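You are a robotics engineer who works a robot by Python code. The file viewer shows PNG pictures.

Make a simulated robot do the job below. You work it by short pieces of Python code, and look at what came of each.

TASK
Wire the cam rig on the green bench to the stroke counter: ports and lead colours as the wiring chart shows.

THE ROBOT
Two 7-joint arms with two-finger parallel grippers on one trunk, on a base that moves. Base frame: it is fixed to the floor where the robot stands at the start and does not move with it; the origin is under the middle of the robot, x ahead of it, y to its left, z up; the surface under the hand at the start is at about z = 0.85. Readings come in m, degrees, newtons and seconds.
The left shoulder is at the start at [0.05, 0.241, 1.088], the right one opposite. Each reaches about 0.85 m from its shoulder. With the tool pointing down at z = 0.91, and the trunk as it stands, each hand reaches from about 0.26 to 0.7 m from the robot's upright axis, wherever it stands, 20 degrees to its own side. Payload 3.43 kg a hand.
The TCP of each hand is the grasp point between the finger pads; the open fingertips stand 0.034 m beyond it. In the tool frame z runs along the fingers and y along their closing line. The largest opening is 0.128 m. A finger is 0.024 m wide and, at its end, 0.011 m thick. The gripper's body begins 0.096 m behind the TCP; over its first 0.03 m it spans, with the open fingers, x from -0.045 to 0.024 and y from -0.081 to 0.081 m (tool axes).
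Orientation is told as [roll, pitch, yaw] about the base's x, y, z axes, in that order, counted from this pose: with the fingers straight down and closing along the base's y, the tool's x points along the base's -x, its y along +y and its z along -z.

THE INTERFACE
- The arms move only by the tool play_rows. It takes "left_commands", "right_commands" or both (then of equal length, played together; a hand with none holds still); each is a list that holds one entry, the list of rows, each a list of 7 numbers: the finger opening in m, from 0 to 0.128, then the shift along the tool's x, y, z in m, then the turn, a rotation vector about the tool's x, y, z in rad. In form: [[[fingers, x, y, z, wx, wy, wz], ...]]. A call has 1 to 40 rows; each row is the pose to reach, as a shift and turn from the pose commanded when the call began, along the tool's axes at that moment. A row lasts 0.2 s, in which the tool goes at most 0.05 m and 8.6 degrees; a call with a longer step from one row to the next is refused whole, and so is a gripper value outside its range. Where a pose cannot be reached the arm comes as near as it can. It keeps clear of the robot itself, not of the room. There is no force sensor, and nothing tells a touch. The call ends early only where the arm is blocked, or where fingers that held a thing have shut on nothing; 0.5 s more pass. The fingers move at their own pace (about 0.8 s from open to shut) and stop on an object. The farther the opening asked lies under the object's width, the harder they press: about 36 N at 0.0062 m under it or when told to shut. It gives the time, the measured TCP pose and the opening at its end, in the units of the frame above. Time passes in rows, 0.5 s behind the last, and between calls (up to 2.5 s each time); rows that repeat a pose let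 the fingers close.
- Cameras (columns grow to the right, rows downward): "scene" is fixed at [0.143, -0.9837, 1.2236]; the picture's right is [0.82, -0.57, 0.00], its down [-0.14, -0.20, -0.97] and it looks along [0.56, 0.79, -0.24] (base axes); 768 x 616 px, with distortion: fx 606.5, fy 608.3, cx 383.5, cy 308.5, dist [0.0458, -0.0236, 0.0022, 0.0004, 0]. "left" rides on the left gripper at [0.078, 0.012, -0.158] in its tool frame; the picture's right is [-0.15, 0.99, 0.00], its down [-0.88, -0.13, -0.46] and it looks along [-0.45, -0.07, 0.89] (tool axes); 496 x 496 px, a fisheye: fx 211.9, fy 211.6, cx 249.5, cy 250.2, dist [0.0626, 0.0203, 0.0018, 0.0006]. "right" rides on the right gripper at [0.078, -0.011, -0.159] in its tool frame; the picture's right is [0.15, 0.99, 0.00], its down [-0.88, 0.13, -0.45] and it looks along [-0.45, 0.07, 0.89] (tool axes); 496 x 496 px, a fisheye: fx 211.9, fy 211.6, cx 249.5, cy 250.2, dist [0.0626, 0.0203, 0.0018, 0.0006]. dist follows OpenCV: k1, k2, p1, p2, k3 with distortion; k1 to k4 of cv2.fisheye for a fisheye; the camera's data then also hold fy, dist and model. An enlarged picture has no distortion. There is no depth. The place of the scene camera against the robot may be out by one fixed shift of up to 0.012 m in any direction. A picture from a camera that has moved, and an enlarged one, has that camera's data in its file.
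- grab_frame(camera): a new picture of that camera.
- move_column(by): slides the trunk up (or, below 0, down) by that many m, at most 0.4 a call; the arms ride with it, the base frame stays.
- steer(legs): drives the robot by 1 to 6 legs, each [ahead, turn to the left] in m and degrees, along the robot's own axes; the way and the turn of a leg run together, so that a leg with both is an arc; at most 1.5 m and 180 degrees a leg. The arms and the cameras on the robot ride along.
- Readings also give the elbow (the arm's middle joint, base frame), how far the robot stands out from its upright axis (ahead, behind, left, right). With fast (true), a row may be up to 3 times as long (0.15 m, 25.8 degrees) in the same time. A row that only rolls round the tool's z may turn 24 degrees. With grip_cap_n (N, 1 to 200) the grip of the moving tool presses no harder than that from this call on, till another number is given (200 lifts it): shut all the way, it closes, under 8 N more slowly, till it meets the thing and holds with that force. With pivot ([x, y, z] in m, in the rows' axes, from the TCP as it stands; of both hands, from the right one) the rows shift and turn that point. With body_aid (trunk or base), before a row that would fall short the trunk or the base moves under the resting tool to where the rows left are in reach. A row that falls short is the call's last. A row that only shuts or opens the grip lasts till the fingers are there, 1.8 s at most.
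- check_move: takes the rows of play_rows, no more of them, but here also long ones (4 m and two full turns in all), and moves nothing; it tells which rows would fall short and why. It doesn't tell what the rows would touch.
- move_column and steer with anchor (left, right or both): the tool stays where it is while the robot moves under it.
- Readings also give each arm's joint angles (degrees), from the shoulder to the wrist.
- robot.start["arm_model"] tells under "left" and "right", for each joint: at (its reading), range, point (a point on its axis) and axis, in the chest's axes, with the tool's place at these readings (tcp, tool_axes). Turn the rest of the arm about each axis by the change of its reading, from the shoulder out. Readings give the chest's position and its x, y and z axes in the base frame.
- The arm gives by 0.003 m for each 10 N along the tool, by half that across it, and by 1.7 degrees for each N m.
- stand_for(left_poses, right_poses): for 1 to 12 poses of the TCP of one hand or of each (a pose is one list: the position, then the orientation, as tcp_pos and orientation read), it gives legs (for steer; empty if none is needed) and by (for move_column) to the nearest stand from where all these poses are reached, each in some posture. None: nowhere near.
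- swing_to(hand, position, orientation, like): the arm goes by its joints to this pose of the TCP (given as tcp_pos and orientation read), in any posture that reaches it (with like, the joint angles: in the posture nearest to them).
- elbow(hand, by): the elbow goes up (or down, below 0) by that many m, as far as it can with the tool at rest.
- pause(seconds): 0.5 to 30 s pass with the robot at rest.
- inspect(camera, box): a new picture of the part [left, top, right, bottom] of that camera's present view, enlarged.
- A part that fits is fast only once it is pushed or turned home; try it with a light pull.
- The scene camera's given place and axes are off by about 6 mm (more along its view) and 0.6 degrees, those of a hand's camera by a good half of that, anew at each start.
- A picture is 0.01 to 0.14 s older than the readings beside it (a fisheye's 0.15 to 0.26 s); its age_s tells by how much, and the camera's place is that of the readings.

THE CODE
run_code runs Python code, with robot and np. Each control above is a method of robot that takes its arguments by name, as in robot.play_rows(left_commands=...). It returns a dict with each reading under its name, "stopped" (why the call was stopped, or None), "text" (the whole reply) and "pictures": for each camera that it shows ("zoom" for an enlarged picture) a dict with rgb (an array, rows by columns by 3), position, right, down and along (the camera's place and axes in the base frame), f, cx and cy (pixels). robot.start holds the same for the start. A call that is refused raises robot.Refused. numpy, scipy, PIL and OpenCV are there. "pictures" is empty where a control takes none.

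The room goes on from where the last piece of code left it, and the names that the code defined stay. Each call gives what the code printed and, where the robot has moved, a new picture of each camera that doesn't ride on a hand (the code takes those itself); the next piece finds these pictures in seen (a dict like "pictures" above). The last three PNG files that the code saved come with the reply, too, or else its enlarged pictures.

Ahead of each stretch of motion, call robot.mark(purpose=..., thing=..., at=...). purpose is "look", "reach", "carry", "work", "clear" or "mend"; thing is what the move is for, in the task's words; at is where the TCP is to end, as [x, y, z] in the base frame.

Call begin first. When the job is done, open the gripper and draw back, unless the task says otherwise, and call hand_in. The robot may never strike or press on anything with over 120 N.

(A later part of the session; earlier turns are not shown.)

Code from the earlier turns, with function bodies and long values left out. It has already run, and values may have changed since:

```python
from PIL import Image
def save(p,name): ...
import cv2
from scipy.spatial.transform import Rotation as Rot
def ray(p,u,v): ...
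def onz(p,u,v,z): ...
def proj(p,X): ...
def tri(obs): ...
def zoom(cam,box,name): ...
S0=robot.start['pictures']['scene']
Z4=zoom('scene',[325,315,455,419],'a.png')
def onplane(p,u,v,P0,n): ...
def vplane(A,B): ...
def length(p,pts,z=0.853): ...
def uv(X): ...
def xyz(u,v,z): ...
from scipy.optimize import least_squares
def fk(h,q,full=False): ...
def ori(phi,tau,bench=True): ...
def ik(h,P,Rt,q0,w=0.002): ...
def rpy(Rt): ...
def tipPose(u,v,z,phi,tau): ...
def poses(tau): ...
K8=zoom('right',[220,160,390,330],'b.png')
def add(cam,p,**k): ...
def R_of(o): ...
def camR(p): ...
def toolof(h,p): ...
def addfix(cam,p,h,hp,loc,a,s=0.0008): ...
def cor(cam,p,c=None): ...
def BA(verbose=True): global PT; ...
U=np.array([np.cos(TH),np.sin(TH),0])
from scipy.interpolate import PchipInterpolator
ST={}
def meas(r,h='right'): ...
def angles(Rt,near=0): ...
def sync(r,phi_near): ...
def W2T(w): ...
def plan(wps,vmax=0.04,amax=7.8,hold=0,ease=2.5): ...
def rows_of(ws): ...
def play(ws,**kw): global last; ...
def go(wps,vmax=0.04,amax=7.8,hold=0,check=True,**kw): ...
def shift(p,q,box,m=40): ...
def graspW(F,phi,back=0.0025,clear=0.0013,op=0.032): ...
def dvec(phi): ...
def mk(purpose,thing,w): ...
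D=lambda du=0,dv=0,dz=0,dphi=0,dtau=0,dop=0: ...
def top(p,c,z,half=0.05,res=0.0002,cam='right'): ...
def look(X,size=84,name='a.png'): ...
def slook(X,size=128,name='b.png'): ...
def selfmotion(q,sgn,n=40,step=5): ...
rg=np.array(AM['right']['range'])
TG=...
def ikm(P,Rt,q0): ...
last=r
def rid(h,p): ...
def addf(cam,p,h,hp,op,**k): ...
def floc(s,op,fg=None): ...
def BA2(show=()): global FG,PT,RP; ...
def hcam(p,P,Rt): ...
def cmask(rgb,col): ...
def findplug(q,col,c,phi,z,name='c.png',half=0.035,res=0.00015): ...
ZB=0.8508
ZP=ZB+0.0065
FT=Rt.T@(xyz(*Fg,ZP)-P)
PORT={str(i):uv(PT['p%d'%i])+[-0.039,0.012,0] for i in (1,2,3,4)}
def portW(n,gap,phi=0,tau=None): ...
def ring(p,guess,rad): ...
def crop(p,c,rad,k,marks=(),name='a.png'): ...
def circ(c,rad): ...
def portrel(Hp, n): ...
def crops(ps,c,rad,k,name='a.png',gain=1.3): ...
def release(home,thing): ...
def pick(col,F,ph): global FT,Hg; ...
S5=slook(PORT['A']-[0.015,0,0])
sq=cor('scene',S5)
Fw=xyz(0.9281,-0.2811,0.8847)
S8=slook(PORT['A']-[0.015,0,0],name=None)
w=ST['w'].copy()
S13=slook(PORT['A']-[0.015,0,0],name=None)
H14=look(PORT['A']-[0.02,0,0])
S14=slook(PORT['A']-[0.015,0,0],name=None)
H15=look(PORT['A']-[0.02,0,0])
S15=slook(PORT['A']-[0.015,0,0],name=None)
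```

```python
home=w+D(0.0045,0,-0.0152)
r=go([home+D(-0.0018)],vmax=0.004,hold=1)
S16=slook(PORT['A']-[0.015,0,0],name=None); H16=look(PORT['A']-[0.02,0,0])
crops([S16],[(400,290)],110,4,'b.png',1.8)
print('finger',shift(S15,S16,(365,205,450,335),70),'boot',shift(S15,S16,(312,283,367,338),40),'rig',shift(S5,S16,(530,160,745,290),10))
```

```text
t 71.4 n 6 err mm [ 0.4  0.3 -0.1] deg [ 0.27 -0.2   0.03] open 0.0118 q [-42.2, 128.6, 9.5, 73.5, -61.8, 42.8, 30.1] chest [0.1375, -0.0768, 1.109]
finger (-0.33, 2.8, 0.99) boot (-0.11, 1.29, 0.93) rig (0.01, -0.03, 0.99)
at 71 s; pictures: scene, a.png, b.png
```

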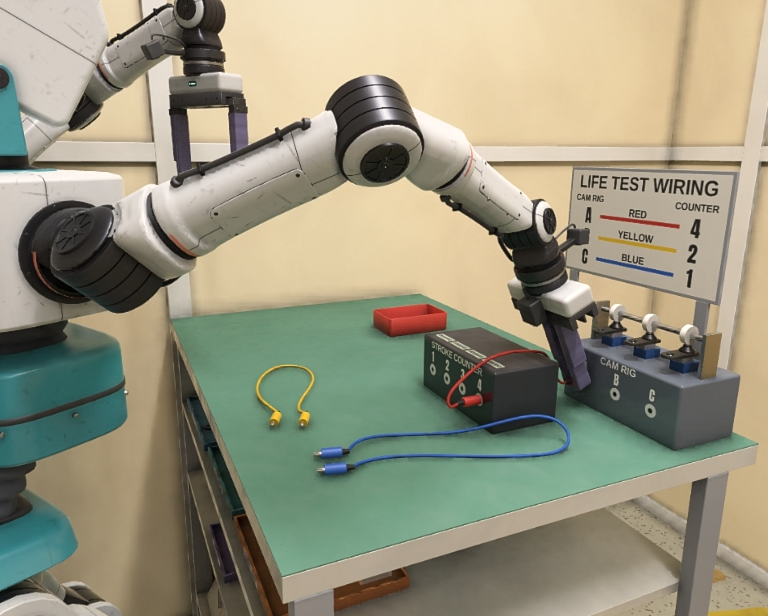

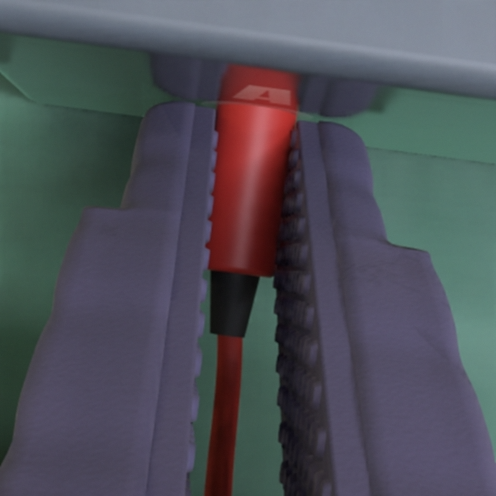

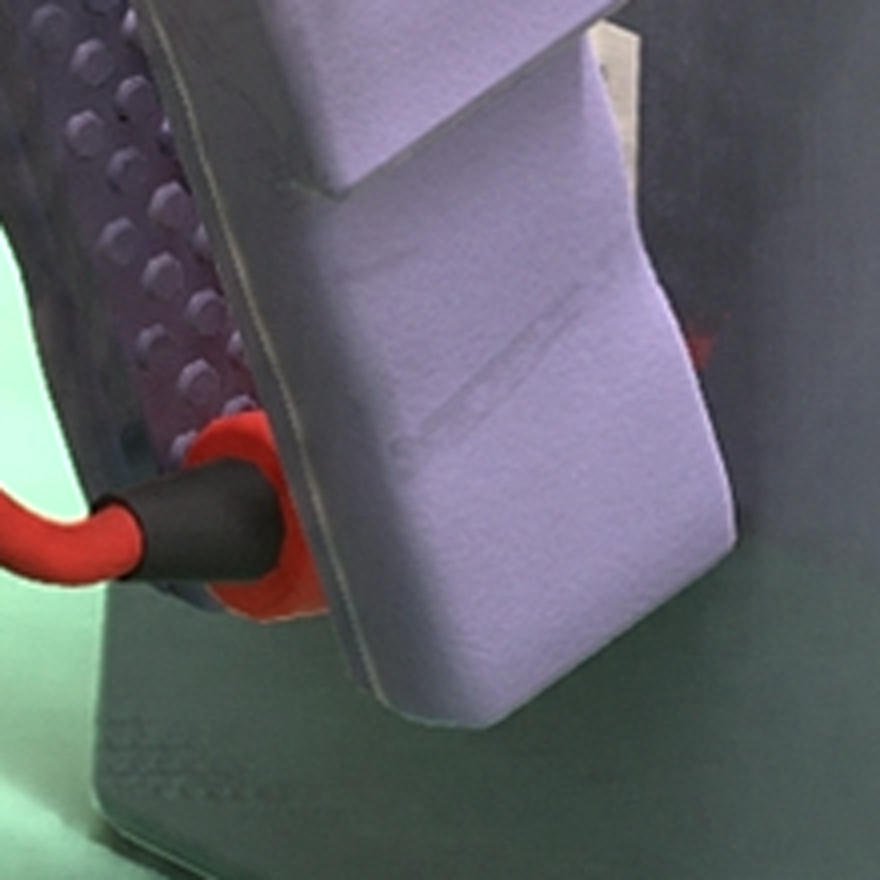

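```python
release(home+D(-0.0008),'red plug in cam rig port A')
w=ST['w'].copy()
r=go([w+D(-0.004,0,0.02),w+D(-0.018,0,0.085),w+D(-0.06,-0.005,0.145,15)],vmax=0.03)
SA=slook(PORT['A']-[0.015,0,0],name='a.png'); SB=zoom('scene',[300,310,620,566],'b.png')
Hw=zoom('right',[150,110,400,360],'c.png')
print('boot',shift(S16,SA,(312,283,367,338),40))
def chest(r): return np.array(r['chest position']),np.array(r['chest axes']).T
def jpath(q1,n=9):
    Pb,Rb=chest(last); q0=np.array(last['right_joint angles'])
    for s in np.linspace(0,1,n):
        P,Rt,pts=fk('right',q0+s*(q1-q0),True); print(round(s,2),uv(Pb+Rb@P).round(3),np.round(angles(Rb@Rt,60)),'elbow',uv(Pb+Rb@pts[3]).round(2))
def solve(w,q0):
    Pb,Rb=chest(last); P,Rt=W2T(w); return ikm(Rb.T@(P-Pb),Rb.T@Rt,np.array(q0,float))
q1,m=solve(TG['b2']+D(dz=0.09),[70,98,-75,118,-68,93,-119]); print(q1,m); jpath(q1)
```

```text
t 72.3 n 2 err mm [-0.8 -0.2 -0.9] deg [ 0.27 -0.2   0.03] open 0.0276 q [-42.1, 128.6, 9.3, 74.0, -62.0, 42.5, 30.5] chest [0.1373, -0.0769, 1.1091]
t 74.4 n 8 err mm [-1.1 -0.6 -1.3] deg [ 0.38 -0.    0.17] open 0.0276 q [-12.2, 124.0, 5.8, 81.5, -60.6, 62.5, 12.1] chest [0.1373, -0.0769, 1.1091]
b.png (614, 768, 3) 1463.2 201.1 -0.8
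c.png (496, 496, 3) 324.4 187.4 284.6
boot (0.36, -4.72, 0.6)
[  23.8295  115.3629  -24.9433  116.1163  -47.9041   95.0449 -124.141 ] 19.955090198729053
0.0 [ 0.861 -0.287  1.06 ] [15. 25.] elbow [ 0.49 -0.43  1.28]
0.12 [ 0.826 -0.289  1.043] [32. 19.] elbow [ 0.48 -0.44  1.27]
0.25 [ 0.789 -0.291  1.027] [50. 14.] elbow [ 0.47 -0.45  1.27]
0.38 [ 0.75  -0.291  1.013] [69. 10.] elbow [ 0.46 -0.46  1.27]
0.5 [ 0.711 -0.29   1.001] [88.  8.] elbow [ 0.45 -0.47  1.26]
0.62 [ 0.672 -0.289  0.991] [107.   9.] elbow [ 0.44 -0.48  1.25]
0.75 [ 0.632 -0.287  0.984] [127.  14.] elbow [ 0.43 -0.49  1.25]
0.88 [ 0.593 -0.286  0.979] [147.  19.] elbow [ 0.43 -0.49  1.24]
1.0 [ 0.554 -0.286  0.977] [167.  25.] elbow [ 0.42 -0.5   1.23]
at 74 s; pictures: scene, a.png, b.png, c.png
```

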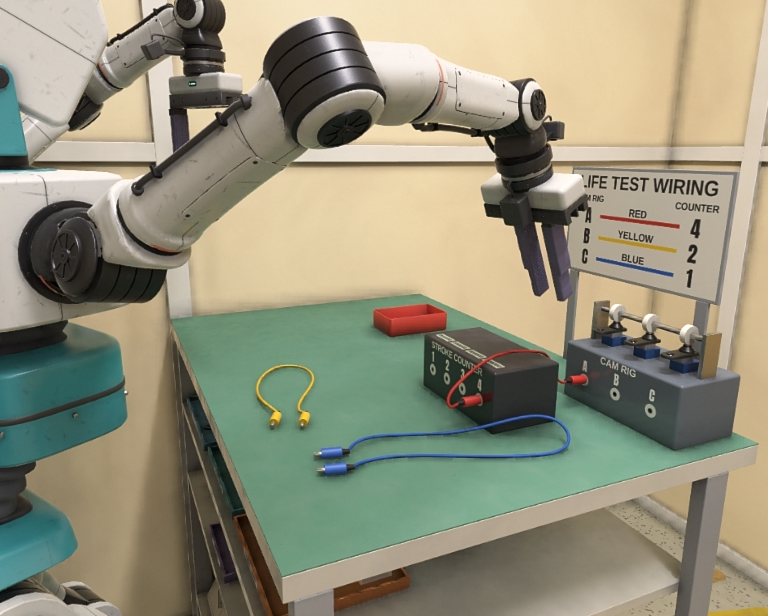

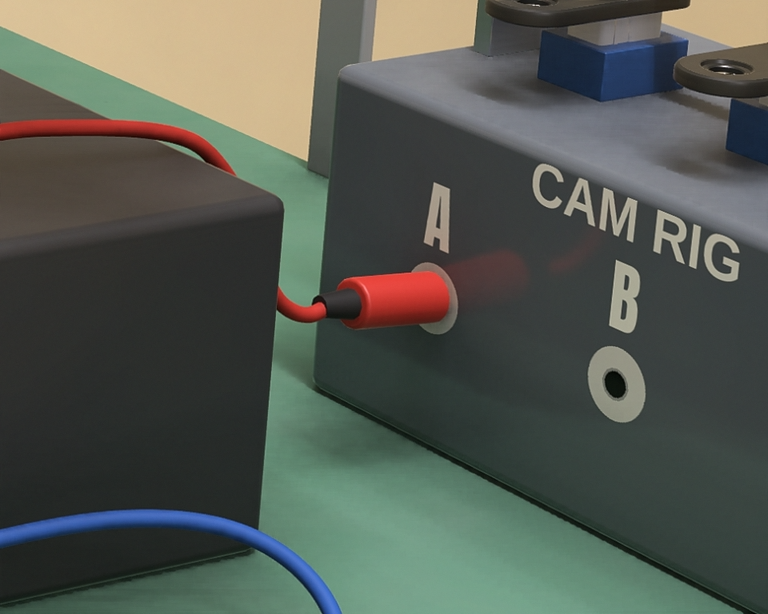

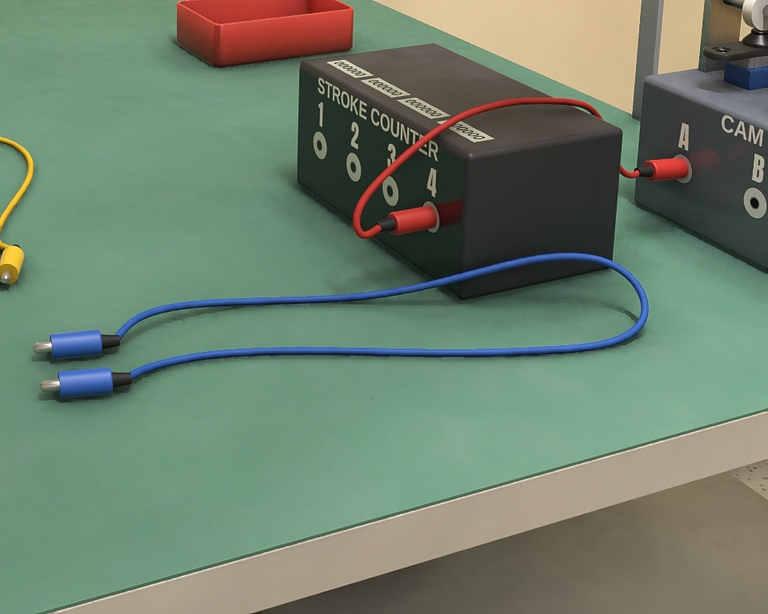

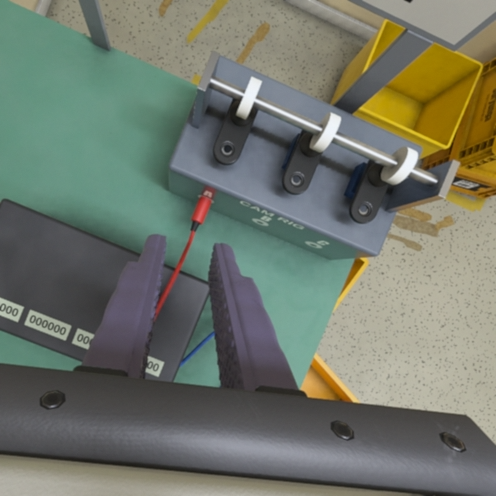

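```python
HA=look(PORT['A']-[0.02,0,0]); crops([SA],[(390,295)],90,5,'b.png',1.4)
from scipy.optimize import minimize
def trace(p,pts,z=None): return np.array([uv(onz(p,*a,ZB+0.003 if z is None else z))[:2] for a in pts])
def resamp(X,n):
    s=np.r_[0,np.cumsum(np.linalg.norm(np.diff(X,axis=0),axis=1))]; return PchipInterpolator(s,X)(np.linspace(0,s[-1],n+1)),s[-1]
red0=trace(cor('scene',Z4),[(186,246),(210,275),(260,295),(340,323),(400,347),(470,358),(530,349),(555,328),(535,303),(480,282),(400,261),(294,229)])[::-1]; red0[0]=[.7462,.0506]; red0[-1]=[.706,.0441]
k8=cor('right',K8)
blue0=trace(k8,[(180,141),(188,160),(186,185),(170,222),(145,265),(118,308),(98,337),(80,343),(63,328),(64,298),(85,258),(115,222),(142,185),(153,155),(147,126)],ZB+0.008)
yel0=trace(k8,[(299,146),(320,145),(345,162),(372,192),(400,211),(430,216),(460,203),(471,178),(458,148),(425,125),(385,113),(350,111),(326,114)])
print([resamp(x,10)[1] for x in (red0,yel0,blue0)]); print(blue0.round(3).tolist()); print(yel0.round(3).tolist())
pS10=dict(S0); pS10.update(f=3642.5,fy=3642.5,cx=381.0,cy=-274.7,model=None); pS10=cor('scene',pS10)
print('red after',trace(pS10,[(265,208),(277,270),(270,340),(264,410),(285,445),(340,454),(450,438)],ZB+0.008).round(3).tolist())
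def sim(X0,phi0,phi1,path,EI,al,mf,wp=1.0,n=20):
    X,Lc=resamp(X0,n); dd=np.diff(X,axis=0); l=np.r_[np.linalg.norm(dd,axis=1),0.037]
    th=np.unwrap(np.r_[np.radians(phi0+180),np.arctan2(dd[:,1],dd[:,0]),np.radians(phi1)]); off=th[0]-np.radians(phi0); rest=al*np.diff(th); prev=np.diff(th); th=th[1:]
    wt=np.r_[np.full(n,Lc/n/0.5),0.0]; wt[:int(0.08/(Lc/n))]=0; wt[-2]+=wp*.35; wt[-1]+=wp*.65; k=EI/(Lc/n)
    pos=lambda p,t:p+np.cumsum(l[:,None]*np.c_[np.cos(t),np.sin(t)],0); Xp=pos(X[0],th); out=[]
    for p in path:
        t0=np.radians(p[2])+off
        def E(t):
            Y=pos(p[:2],t); a=np.diff(np.r_[t0,t]); d=Y-Xp; nd=np.sqrt((d**2).sum(1)+1e-7); na=np.sqrt((a-prev)**2+1e-5)
            pen=np.stack([Y[:,0]-.757,.871-Y[:,0],Y[:,1]+.32,-.116-Y[:,1]],1); j=pen.argmin(1); pe=np.maximum(pen.min(1),0)
            e=.5*k*((a-rest)**2).sum()+(wt*nd).sum()+mf*na.sum()+500*(pe**2).sum()
            G=wt[:,None]*d/nd[:,None]+1000*pe[:,None]*np.array([[1,0],[-1,0],[0,1],[0,-1]])[j]; Gc=np.cumsum(G[::-1],0)[::-1]
            ga=k*(a-rest)+mf*(a-prev)/na
            return e,l*(-np.sin(t)*Gc[:,0]+np.cos(t)*Gc[:,1])+ga-np.r_[ga[1:],0]
        th=minimize(E,th,jac=True,method='BFGS',options=dict(maxiter=150,gtol=1e-5)).x; Xp=pos(p[:2],th); prev=np.diff(np.r_[t0,th]); out.append(np.vstack([p[:2],Xp]))
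    return out
def pth(W,n=36):
    W=np.array(W,float); s=np.r_[0,np.cumsum(np.maximum(np.linalg.norm(np.diff(W[:,:2],axis=0),axis=1)/.03,np.abs(np.diff(W[:,2]))/8))]; return PchipInterpolator(s,W)(np.linspace(0,s[-1],n))
rp=pth([[.7462,.0506,98],[.711,-.089,65],[.687,-.242,12],[.695,-.282,0],[.722,-.282,0]])
for al,mfr in [(0,0),(1,0),(0,15)]:
    for EI in (0.001,0.003,0.01):
        o=sim(red0,98,99,rp,EI,al,mfr*EI,n=12)[-1]; d=o[-1]-o[-2]; print(al,mfr,EI,'tail',o[-2].round(3),round(np.degrees(np.arctan2(d[1],d[0]))),'mid',o[6].round(3))
```

```text
[np.float64(0.2818245803716191), np.float64(0.47180453393077676), np.float64(0.6418162541664912)]
[[0.56, -0.289], [0.58, -0.275], [0.609, -0.271], [0.657, -0.279], [0.718, -0.296], [0.785, -0.318], [0.833, -0.337], [0.847, -0.359], [0.826, -0.385], [0.78, -0.39], [0.719, -0.372], [0.666, -0.343], [0.616, -0.321], [0.58, -0.316], [0.55, -0.329]]
[[0.547, -0.155], [0.543, -0.132], [0.557, -0.097], [0.587, -0.052], [0.604, -0.01], [0.605, 0.028], [0.584, 0.055], [0.554, 0.053], [0.523, 0.022], [0.505, -0.026], [0.499, -0.074], [0.502, -0.113], [0.509, -0.137]]
red after [[0.657, -0.11], [0.644, -0.15], [0.625, -0.189], [0.609, -0.224], [0.606, -0.243], [0.616, -0.252], [0.642, -0.255]]
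0 0 0.001 tail [ 0.687 -0.011] 83 mid [ 0.682 -0.152]
0 0 0.003 tail [ 0.669 -0.022] 82 mid [ 0.663 -0.163]
0 0 0.01 tail [ 0.535 -0.085] 117 mid [ 0.609 -0.205]
1 0 0.001 tail [ 0.686 -0.025] 81 mid [ 0.659 -0.163]
1 0 0.003 tail [ 0.669 -0.071] 71 mid [ 0.619 -0.201]
1 0 0.01 tail [ 0.655 -0.15 ] 57 mid [ 0.593 -0.271]
0 15 0.001 tail [ 0.687 -0.012] 88 mid [ 0.681 -0.153]
0 15 0.003 tail [ 0.671 -0.028] 78 mid [ 0.656 -0.168]
0 15 0.01 tail [ 0.599 -0.081] 80 mid [ 0.604 -0.221]
at 74 s; pictures: a.png, b.png
```

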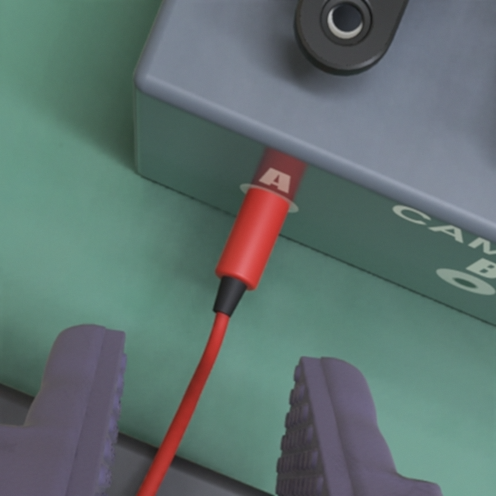

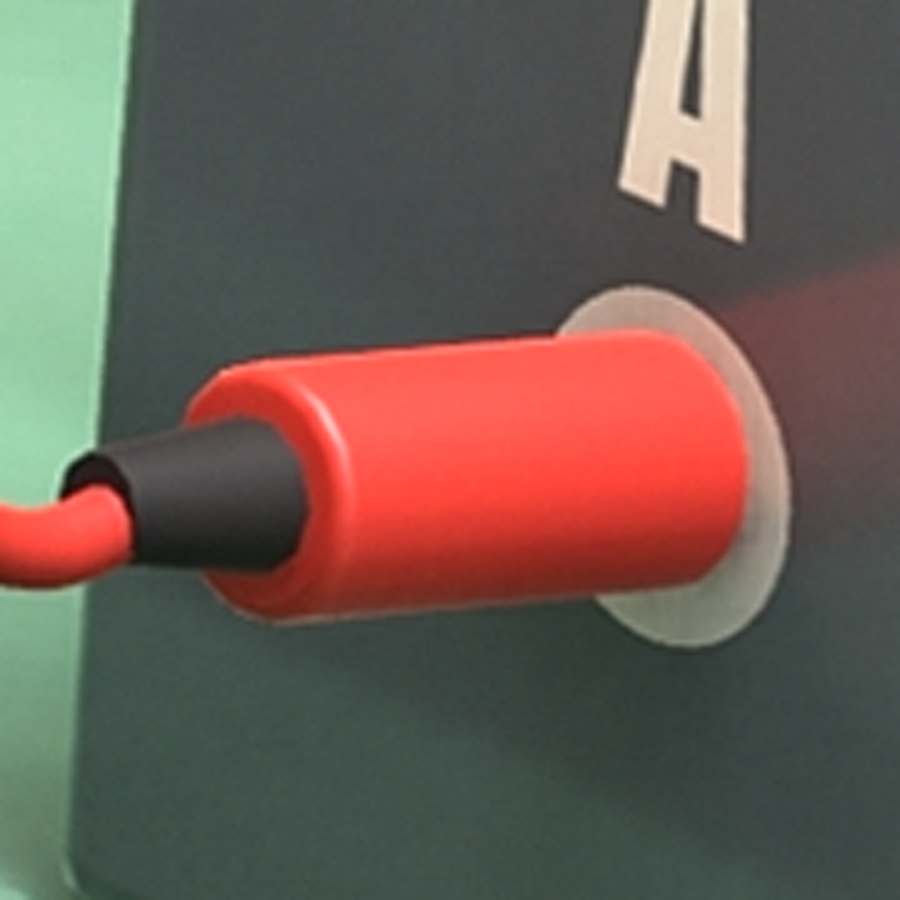

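```python
def draw(runs,name='a.png',cols=3):
    ims=[]
    for lab,o in runs:
        im=np.full((420,500,3),255,'uint8'); px=lambda X:np.c_[(0.25-np.atleast_2d(X)[:,1])*520,(1.1-np.atleast_2d(X)[:,0])*520].astype(np.int32)
        for (a,b,c) in [([.425,.5],[1.07,-.475],(200,235,210)),([.759,-.118],[.869,-.318],(90,90,90)),([.947,-.24],[1.057,-.445],(120,130,160))]: cv2.rectangle(im,tuple(map(int,px(a)[0])),tuple(map(int,px(b)[0])),c,-1)
        cv2.polylines(im,[px(yel0)],False,(230,190,0),1)
        for i in list(range(0,len(o),5)):
            cv2.polylines(im,[px(o[i])],False,(150,150,255),1); cv2.polylines(im,[px(o[i][-2:])],False,(120,120,255),3)
        cv2.polylines(im,[px(o[-1])],False,(0,0,200),2); cv2.polylines(im,[px(o[-1][-2:])],False,(0,0,200),5)
        d=o[-1][-1]-o[-1][-2]; T=np.array([x[-1] for x in o]); print(lab,'free tail',o[-1][-2].round(3),round(np.degrees(np.arctan2(d[1],d[0]))),'min tip',T.min(0).round(3))
        cv2.putText(im,lab,(5,410),0,0.5,(0,0,0)); ims.append(im)
    while len(ims)%cols: ims.append(ims[0]*0+255)
    Image.fromarray(np.vstack([np.hstack(ims[i:i+cols]) for i in range(0,len(ims),cols)])).save(name)
runs=[]
for lab,W in [('X b2->1',[[.56,-.289,167],[.62,-.17,100],[.69,-.15,10],[.722,-.15,0]]),
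              ('X2 b2->1 wide',[[.56,-.289,167],[.58,-.1,110],[.62,0.05,60],[.68,-.1,0],[.722,-.15,0]]),
              ('Y b2->C',[[.56,-.289,167],[.62,-.26,100],[.72,-.36,20],[.82,-.404,0],[.91,-.404,0]]),
              ('Y2 b2->C via left',[[.56,-.289,167],[.58,-.15,110],[.65,-.1,50],[.70,-.28,0],[.78,-.39,0],[.91,-.404,0]])]:
    runs.append((lab,sim(blue0,167,167,pth(W,40),0.005,1,0)))
runs.append(('Z b1->C ccw',sim(blue0[::-1],167,167,pth([[.55,-.329,167],[.52,-.40,240],[.65,-.43,320],[.8,-.404,360],[.91,-.404,360]],40),0.005,1,0)))
runs.append(('y2->2',sim(yel0,-113,-113,pth([[.547,-.155,-113],[.61,-.18,-60],[.69,-.194,-5],[.722,-.194,0]],30),0.005,1,0,n=16)))
draw(runs)
```

```text
X b2->1 free tail [ 0.551 -0.329] 167 min tip [ 0.513 -0.32 ]
X2 b2->1 wide free tail [ 0.515 -0.33 ] 154 min tip [ 0.481 -0.321]
Y b2->C free tail [ 0.548 -0.351] 119 min tip [ 0.513 -0.32 ]
Y2 b2->C via left free tail [ 0.535 -0.347] 127 min tip [ 0.51  -0.321]
Z b1->C ccw free tail [ 0.559 -0.289] 166 min tip [ 0.522 -0.282]
y2->2 free tail [ 0.506 -0.14 ] -107 min tip [ 0.495 -0.175]
at 74 s; pictures: a.png
```

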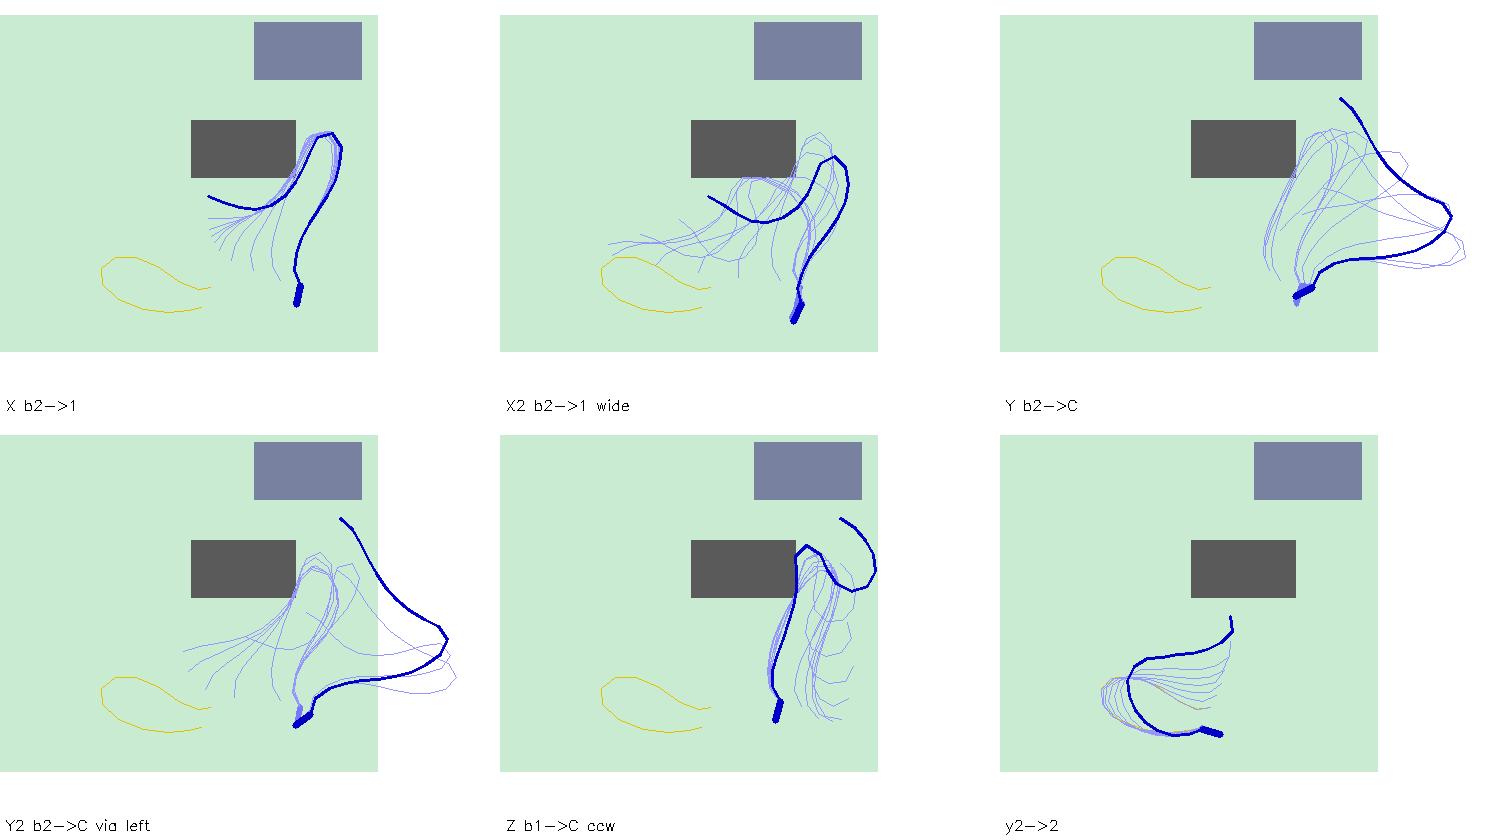

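```python
def solve(w,q0,wq=2e-4):
    Pb,Rb=chest(last); P,Rt=W2T(w); P=Rb.T@(P-Pb); Rt=Rb.T@Rt; q0=np.array(q0,float)
    def f(q):
        p,r=fk('right',q); return np.r_[(p-P)*10,Rot.from_matrix(r@Rt.T).as_rotvec()*3,wq*(q-q0)]
    q=least_squares(f,q0).x; return q,np.minimum(q-rg[:,0],rg[:,1]-q).min()
wb=TG['b2']+D(dz=0.10)
q1,m=solve(wb,[62,103,-60,118,-62,100,-120]); print(q1,m); jpath(q1)
for nm,w_ in [('y2 down',TG['y2']+D(dphi=180,dtau=-50)),('y1 down',TG['y1']+D(dphi=180,dtau=-50)),('p2 down',portW('2',0)+D(dphi=180,dtau=-50)),('B down',portW('B',0)+D(dphi=180,dtau=-50))]:
    print(nm,solve(w_,[85,65,-90,100,-95,85,60-w_[3]]))
```

```text
[  66.3871   98.5214  -51.027   115.5565  -56.0912  112.9092 -110.5038] 2.0908301655349106
0.0 [ 0.861 -0.287  1.06 ] [15. 25.] elbow [ 0.49 -0.43  1.28]
0.12 [ 0.819 -0.311  1.048] [29. 20.] elbow [ 0.47 -0.46  1.27]
0.25 [ 0.776 -0.323  1.033] [44. 15.] elbow [ 0.45 -0.48  1.25]
0.38 [ 0.734 -0.325  1.017] [61. 13.] elbow [ 0.44 -0.49  1.23]
0.5 [ 0.692 -0.32   1.004] [80. 13.] elbow [ 0.43 -0.51  1.21]
0.62 [ 0.653 -0.31   0.994] [100.  15.] elbow [ 0.43 -0.51  1.19]
0.75 [ 0.616 -0.299  0.988] [122.  19.] elbow [ 0.43 -0.52  1.17]
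0.88 [ 0.583 -0.291  0.986] [144.  23.] elbow [ 0.43 -0.52  1.15]
1.0 [ 0.554 -0.286  0.987] [167.  25.] elbow [ 0.45 -0.52  1.13]
y2 down (array([ 92.6786,  58.33  , -94.7052, 124.401 , -77.7666, 109.0055,
        30.6021]), np.float64(5.994537247722818))
y1 down (array([ 93.6493,  53.8248, -95.7709, 128.8471, -74.4806, 106.1158,
        39.4521]), np.float64(8.884174226065014))
p2 down (array([  90.5827,   82.3639,  -85.1834,  123.8305, -110.5852,   86.3066,
       -108.779 ]), np.float64(20.169516452965368))
B down (array([  90.8832,   76.5892,  -86.0414,   71.4675, -102.0116,   71.9562,
       -154.1043]), np.float64(17.895685805493628))
at 74 s; pictures: none, as the robot has not moved
```

```python
wb=TG['b2']+D(dz=0.105)
q1,m=solve(wb,[55,103,-72,116,-75,95,-120]); print(q1,m); jpath(q1)
Pb,Rb=chest(last); q0=np.array(last['right_joint angles']); tp=np.array([uv(Pb+Rb@fk('right',q0+s*(q1-q0))[0]) for s in np.linspace(0,1,30)])
assert tp[tp[:,0]>0.72,2].min()>0.995 and tp[:,2].min()>0.95
mk('reach','blue lead, first plug',TG['b2'])
P,Rt=W2T(wb); r=robot.swing_to(hand='right',position=list(map(float,P)),orientation=list(map(float,rpy(Rt))),like=list(map(float,q1))); last=r; print(r['text'])
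ST['w']=np.r_[wb[:5],0.028]; print(uv(meas(r)[0])-wb[:3])
F=np.array([.527,-.28]); ph=167
H=look([*(F-0.013*dvec(ph)[:2]),ZP]); F,ph=findplug(hcam(H,*W2T(ST['w'])),'blue',F-0.013*dvec(ph)[:2],ph,ZP)
print(uv(toolof('right',H)[0])-ST['w'][:3])
```

```text
[  68.9503   97.9353  -52.2135  115.2521  -55.7603  114.1916 -109.6534] 0.8083745638643762
0.0 [ 0.861 -0.287  1.06 ] [15. 25.] elbow [ 0.49 -0.43  1.28]
0.12 [ 0.819 -0.312  1.049] [28. 20.] elbow [ 0.47 -0.46  1.27]
0.25 [ 0.776 -0.324  1.034] [43. 15.] elbow [ 0.45 -0.48  1.25]
0.38 [ 0.732 -0.326  1.019] [60. 13.] elbow [ 0.44 -0.49  1.23]
0.5 [ 0.691 -0.32   1.006] [79. 13.] elbow [ 0.43 -0.51  1.21]
0.62 [ 0.652 -0.31   0.996] [100.  16.] elbow [ 0.43 -0.52  1.19]
0.75 [ 0.615 -0.299  0.991] [121.  20.] elbow [ 0.43 -0.52  1.16]
0.88 [ 0.582 -0.29   0.99 ] [144.  23.] elbow [ 0.44 -0.52  1.15]
1.0 [ 0.554 -0.286  0.992] [167.  25.] elbow [ 0.45 -0.52  1.13]
clock: 77.6
left_tcp_pos: [0.4918, 0.0387, 1.1967]
left_orientation: [-0.1, 0.1, 20.2]
left_opening: 0.128
left_joint angles: [128.5, 4.8, -80.1, 70.4, 124.4, -112.5, 76.1]
left_elbow: [0.3248, 0.2537, 1.3083]
right_tcp_pos: [0.4979, -0.3749, 0.9913]
right_orientation: [0.0, 25.0, -22.6]
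right_opening: 0.0276
right_joint angles: [65.9, 98.3, -49.9, 115.3, -55.8, 113.5, -110.3]
right_elbow: [0.353, -0.5844, 1.1329]
trunk travel left (down, up): [-0.281, 0.12]
robot x, y, heading: [0.1386, -0.0784, 20.0]
stands out: [0.417, 0.28, 0.312, 0.61]
chest position: [0.1373, -0.0769, 1.1093]
chest axes: [[0.9392, 0.3435, 0.0], [-0.3435, 0.9392, 0.0], [0.0, 0.0, 1.0]]
[-0.0001  0.0006 -0.0009]
plug F [ 0.5257 -0.2815] phi 167.4 len 0.0272 wid 0.0133
[-0.0001  0.0002 -0.0012]
at 78 s; pictures: scene, a.png, c.png
```

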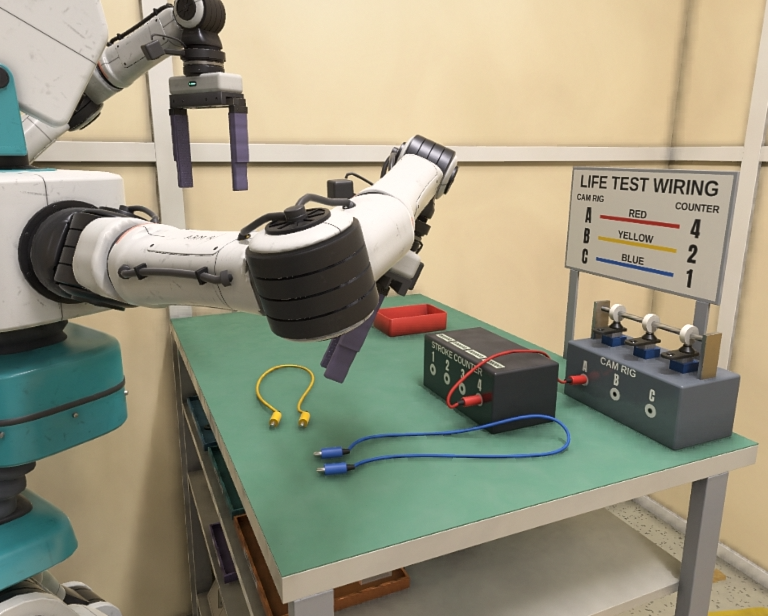

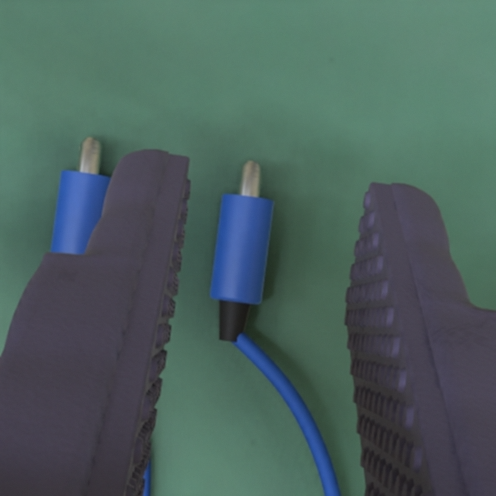

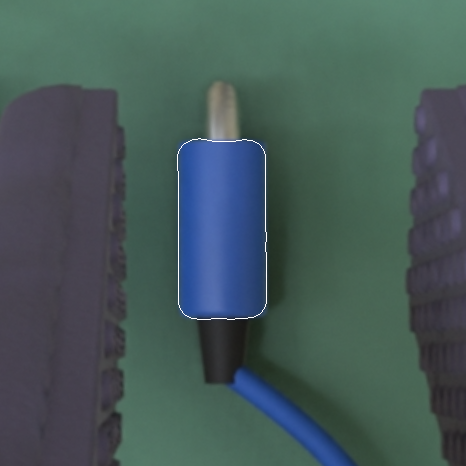

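```python
ST['w'][2]-=0.0007
def pick(col,F,ph,vmax=0.012):
    global FT,Hg
    g=graspW(F,ph,back=0.0035,op=ST['w'][5]); c=g.copy(); c[5]=0
    ws=np.vstack([plan([g+D(dz=0.015),g],vmax=vmax,hold=1,ease=3.5),c])
    k=robot.check_move(right_commands=[rows_of(ws)]); assert 'every row is in reach' in k['text'],k['text']
    r=play(ws); assert not r['stopped']
    cen=F-0.013*dvec(ph)[:2]; Hg=look([*cen,ZP],name='c.png'); P,Rt=W2T(ST['w'])
    Fg,_=findplug(hcam(Hg,P,Rt),col,cen,ph,ZP,name=None); FT=Rt.T@(xyz(*Fg,ZP)-P); print('F in tool',FT)
    assert 0.010<r['right_opening']<0.014 and np.linalg.norm(FT-[0.0125,0,0.0397])<0.003 and FT[0]>0.0112
    return c
w=pick('blue',F+[0.0005,0.0005],ph,vmax=0.022)
mk('carry','blue lead, first plug to cam rig port C',portW('C',0))
r=go([w+D(0.003,0.003,0.035,-4),[0.625,-0.25,0.975,100,25,0],[0.72,-0.34,0.985,25,25,0]],vmax=0.03)
Hw=robot.grab_frame(camera='right')['pictures']['right']; save(Hw,'a.png')
```

```text
t 80.1 n 10 err mm [0.3 0.8 0. ] deg [-0.07  0.12  0.13] open 0.0119 q [56.8, 100.7, -62.7, 118.1, -65.5, 95.1, -119.5] chest [0.1373, -0.0769, 1.1093]
plug F [ 0.5264 -0.2814] phi 169.1 len 0.0271 wid 0.0132
F in tool [ 0.0128 -0.0004  0.0398]
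t 84.8 n 21 err mm [-0.5  1.2  1.1] deg [-0.  0.  0.] open 0.0119 q [53.2, 117.7, -49.8, 115.3, -76.4, 64.3, 9.1] chest [0.1373, -0.0769, 1.1086]
at 85 s; pictures: scene, c.png, a.png
```

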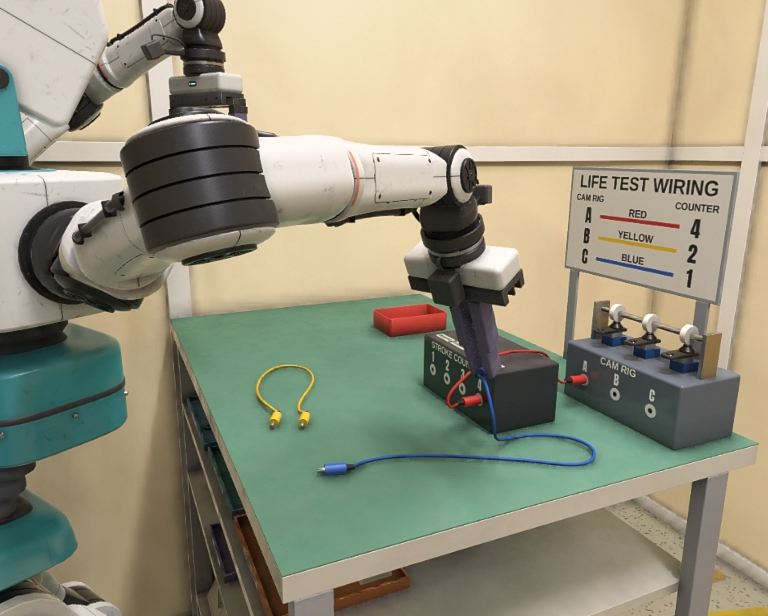

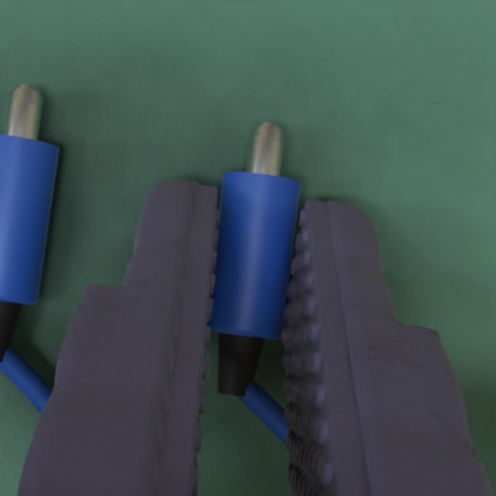

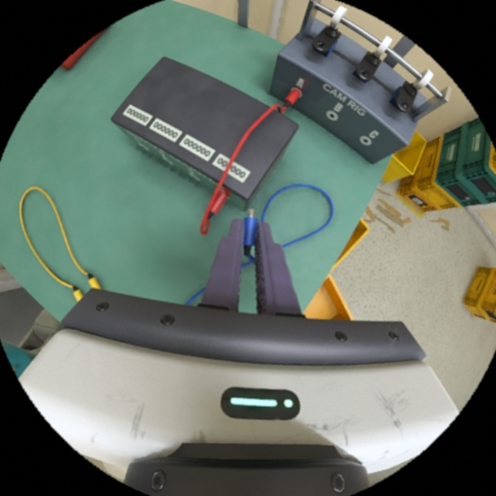

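```python
t=portW('C',0.016)
r=go([[0.83,-0.398,0.965,3,25,0],t+D(-0.014,0,0.003),t],vmax=0.028,hold=2)
H5=look(PORT['C']-[0.02,0,0]); S5=slook(PORT['C']-[0.015,0,0])
def align(Hp,Sp,n,name='c.png'):
    P,Rt=W2T(ST['w']); hq=hcam(Hp,P,Rt); sq=cor('scene',Sp); X=xyz(*PORT[n])
    a=ring(Hp,proj(hq,X)[0],85); b=ring(Sp,proj(sq,X)[0],60); print('rings',a,b,proj(sq,X)[0])
    if b is None: b=proj(sq,X)[0]
    X=onplane(sq,*b,X,U); Xh=onz(hq,*a,X[2]); off=X-Xh; Fw=P+Rt@FT
    print('hole - F by hand camera, mm',(uv(Xh-Fw)*1000).round(1))
    Fw=Fw+off; c=proj(sq,Fw-0.012*U)[0]
    crop(Sp,c,120,4,[proj(sq,circ(Fw+0.007*U,0.0027)),proj(sq,circ(Fw,0.0065)),proj(sq,circ(Fw-0.0265*U,0.0065)),proj(sq,circ(Fw-0.0368*U,0.0027))],name)
    return uv(X-Fw)
d=align(H5,S5,'C')
```

```text
t 87.3 n 12 err mm [-1.8  0.4 -0.4] deg [-0.27 -0.1   0.07] open 0.0119 q [46.0, 79.6, -31.3, 71.5, -109.1, 77.9, 16.4] chest [0.1373, -0.0769, 1.1086]
rings [264.8615 131.9703] None [432.7499 294.042 ]
hole - F by hand camera, mm [18.8  0.9  0. ]
at 87 s; pictures: scene, a.png, b.png, c.png
```

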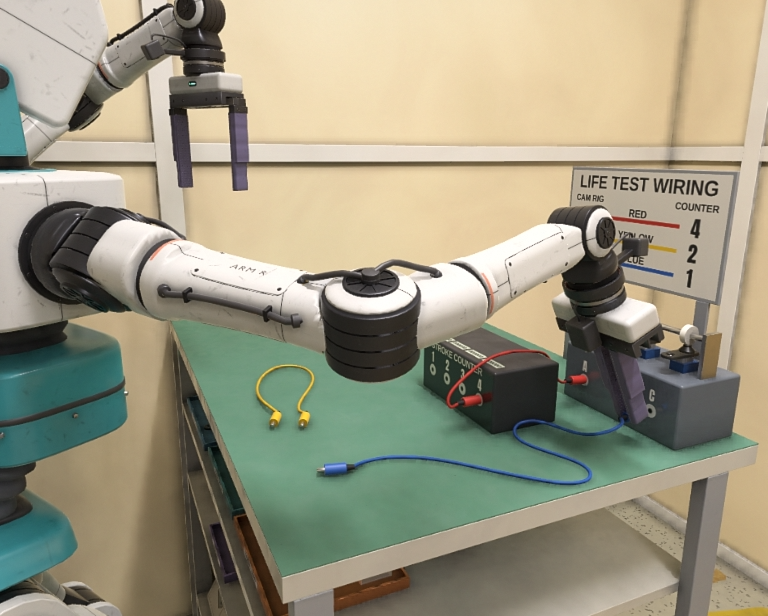

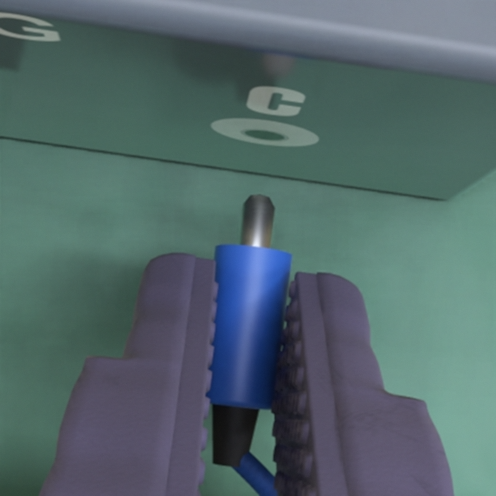

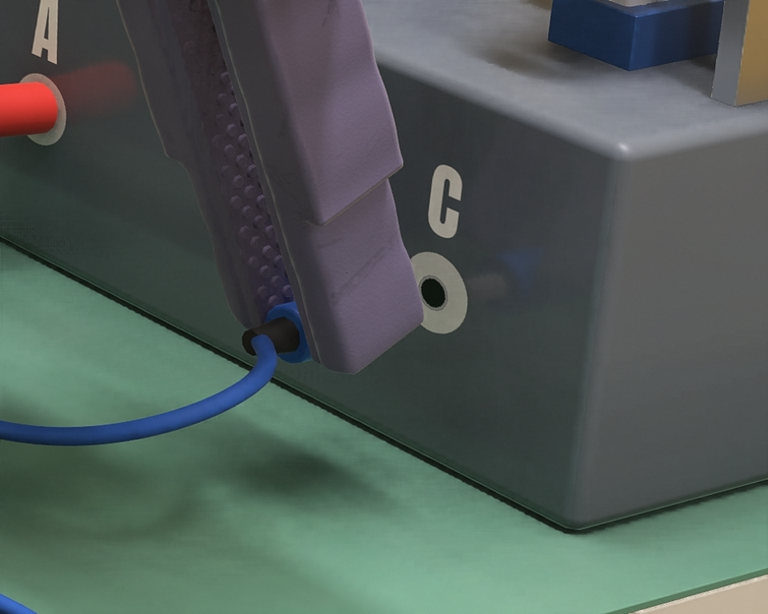

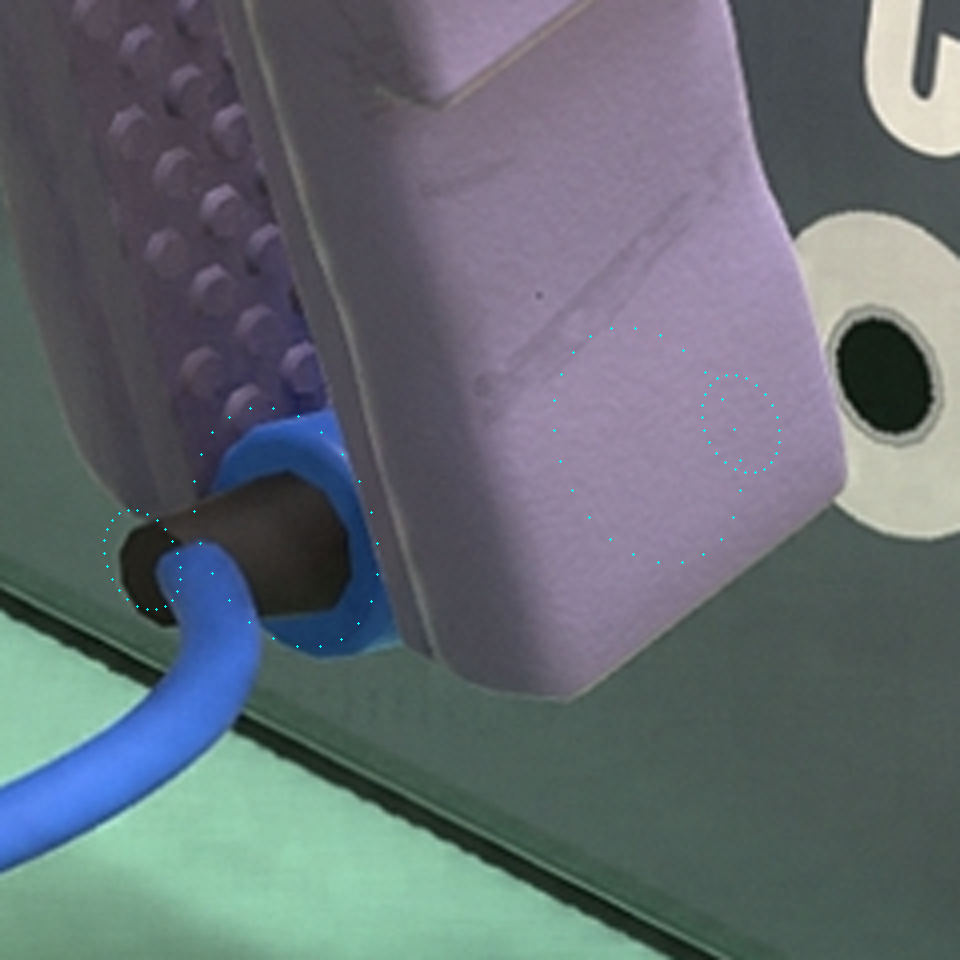

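```python
w=ST['w'].copy(); home=w+D(0.0183,0.0011,0.0008)
mk('work','blue plug into cam rig port C',home)
r=go([home+D(-0.012),home+D(-0.0065)],vmax=0.005,hold=1)
H6=look(PORT['C']-[0.02,0,0]); S6=slook(PORT['C']-[0.015,0,0]); sq=cor('scene',S5); Fw=xyz(*PORT['C'])-0.018*U
print('finger',shift(S5,S6,(310,200,400,360),70),'boot',shift(S5,S6,(240,305,310,360),70),proj(sq,Fw+xyz(*(ST['w']-w)[:3]))-proj(sq,Fw),last['right_elbow'])
```

```text
t 88.7 n 6 err mm [-2.5  0.1 -1. ] deg [-0.27  0.4  -0.03] open 0.0118 q [50.6, 75.6, -31.5, 67.0, -112.9, 80.5, 13.9] chest [0.1372, -0.0771, 1.1086]
finger (36.78, -18.04, 0.92) boot (36.74, -18.3, 0.97) [[ 35.8848 -14.1726]] [0.4423, -0.5421, 1.0666]
at 89 s; pictures: scene, a.png, b.png
```

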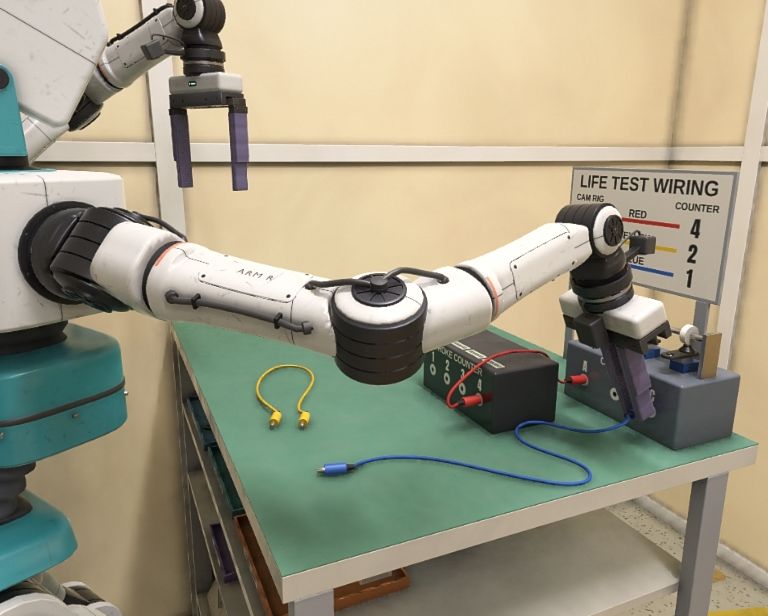

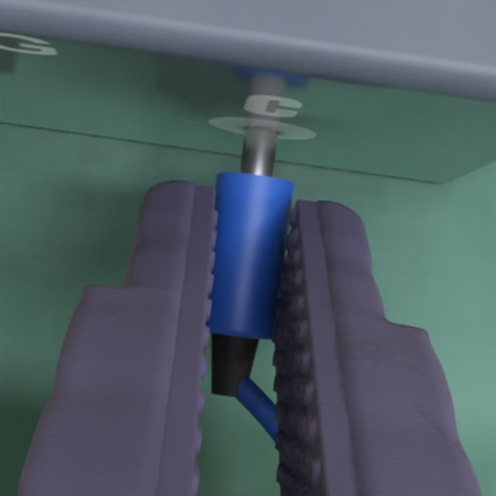

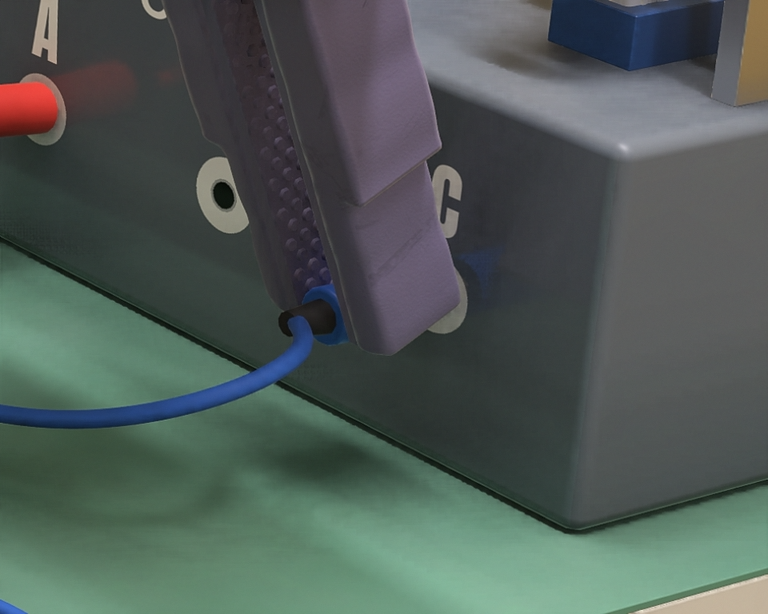

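```python
X=onplane(sq,433,292.7,xyz(*PORT['C']),U); print(proj(sq,X-0.044*U),proj(sq,X-0.0368*U))
home=home+D(0.0005,0,-0.0006)
r=go([home+D(-0.004),home+D(0.0055)],vmax=0.004,hold=2)
H7=look(PORT['C']-[0.02,0,0]); S7=slook(PORT['C']-[0.015,0,0])
print('boot',shift(S6,S7,(277,287,347,342),70),'rig',shift(S5,S7,(540,0,760,170),8))
```

```text
[[284.4695 326.2893]] [[309.2146 320.6709]]
t 90.4 n 8 err mm [-5.3  0.   0.2] deg [-0.18  1.1   0.12] open 0.0118 q [54.5, 72.4, -32.1, 62.3, -115.4, 82.3, 11.0] chest [0.136, -0.0754, 1.1099]
boot (26.27, -7.01, 0.98) rig (0.06, 0.0, 1.0)
at 90 s; pictures: scene, a.png, b.png
```

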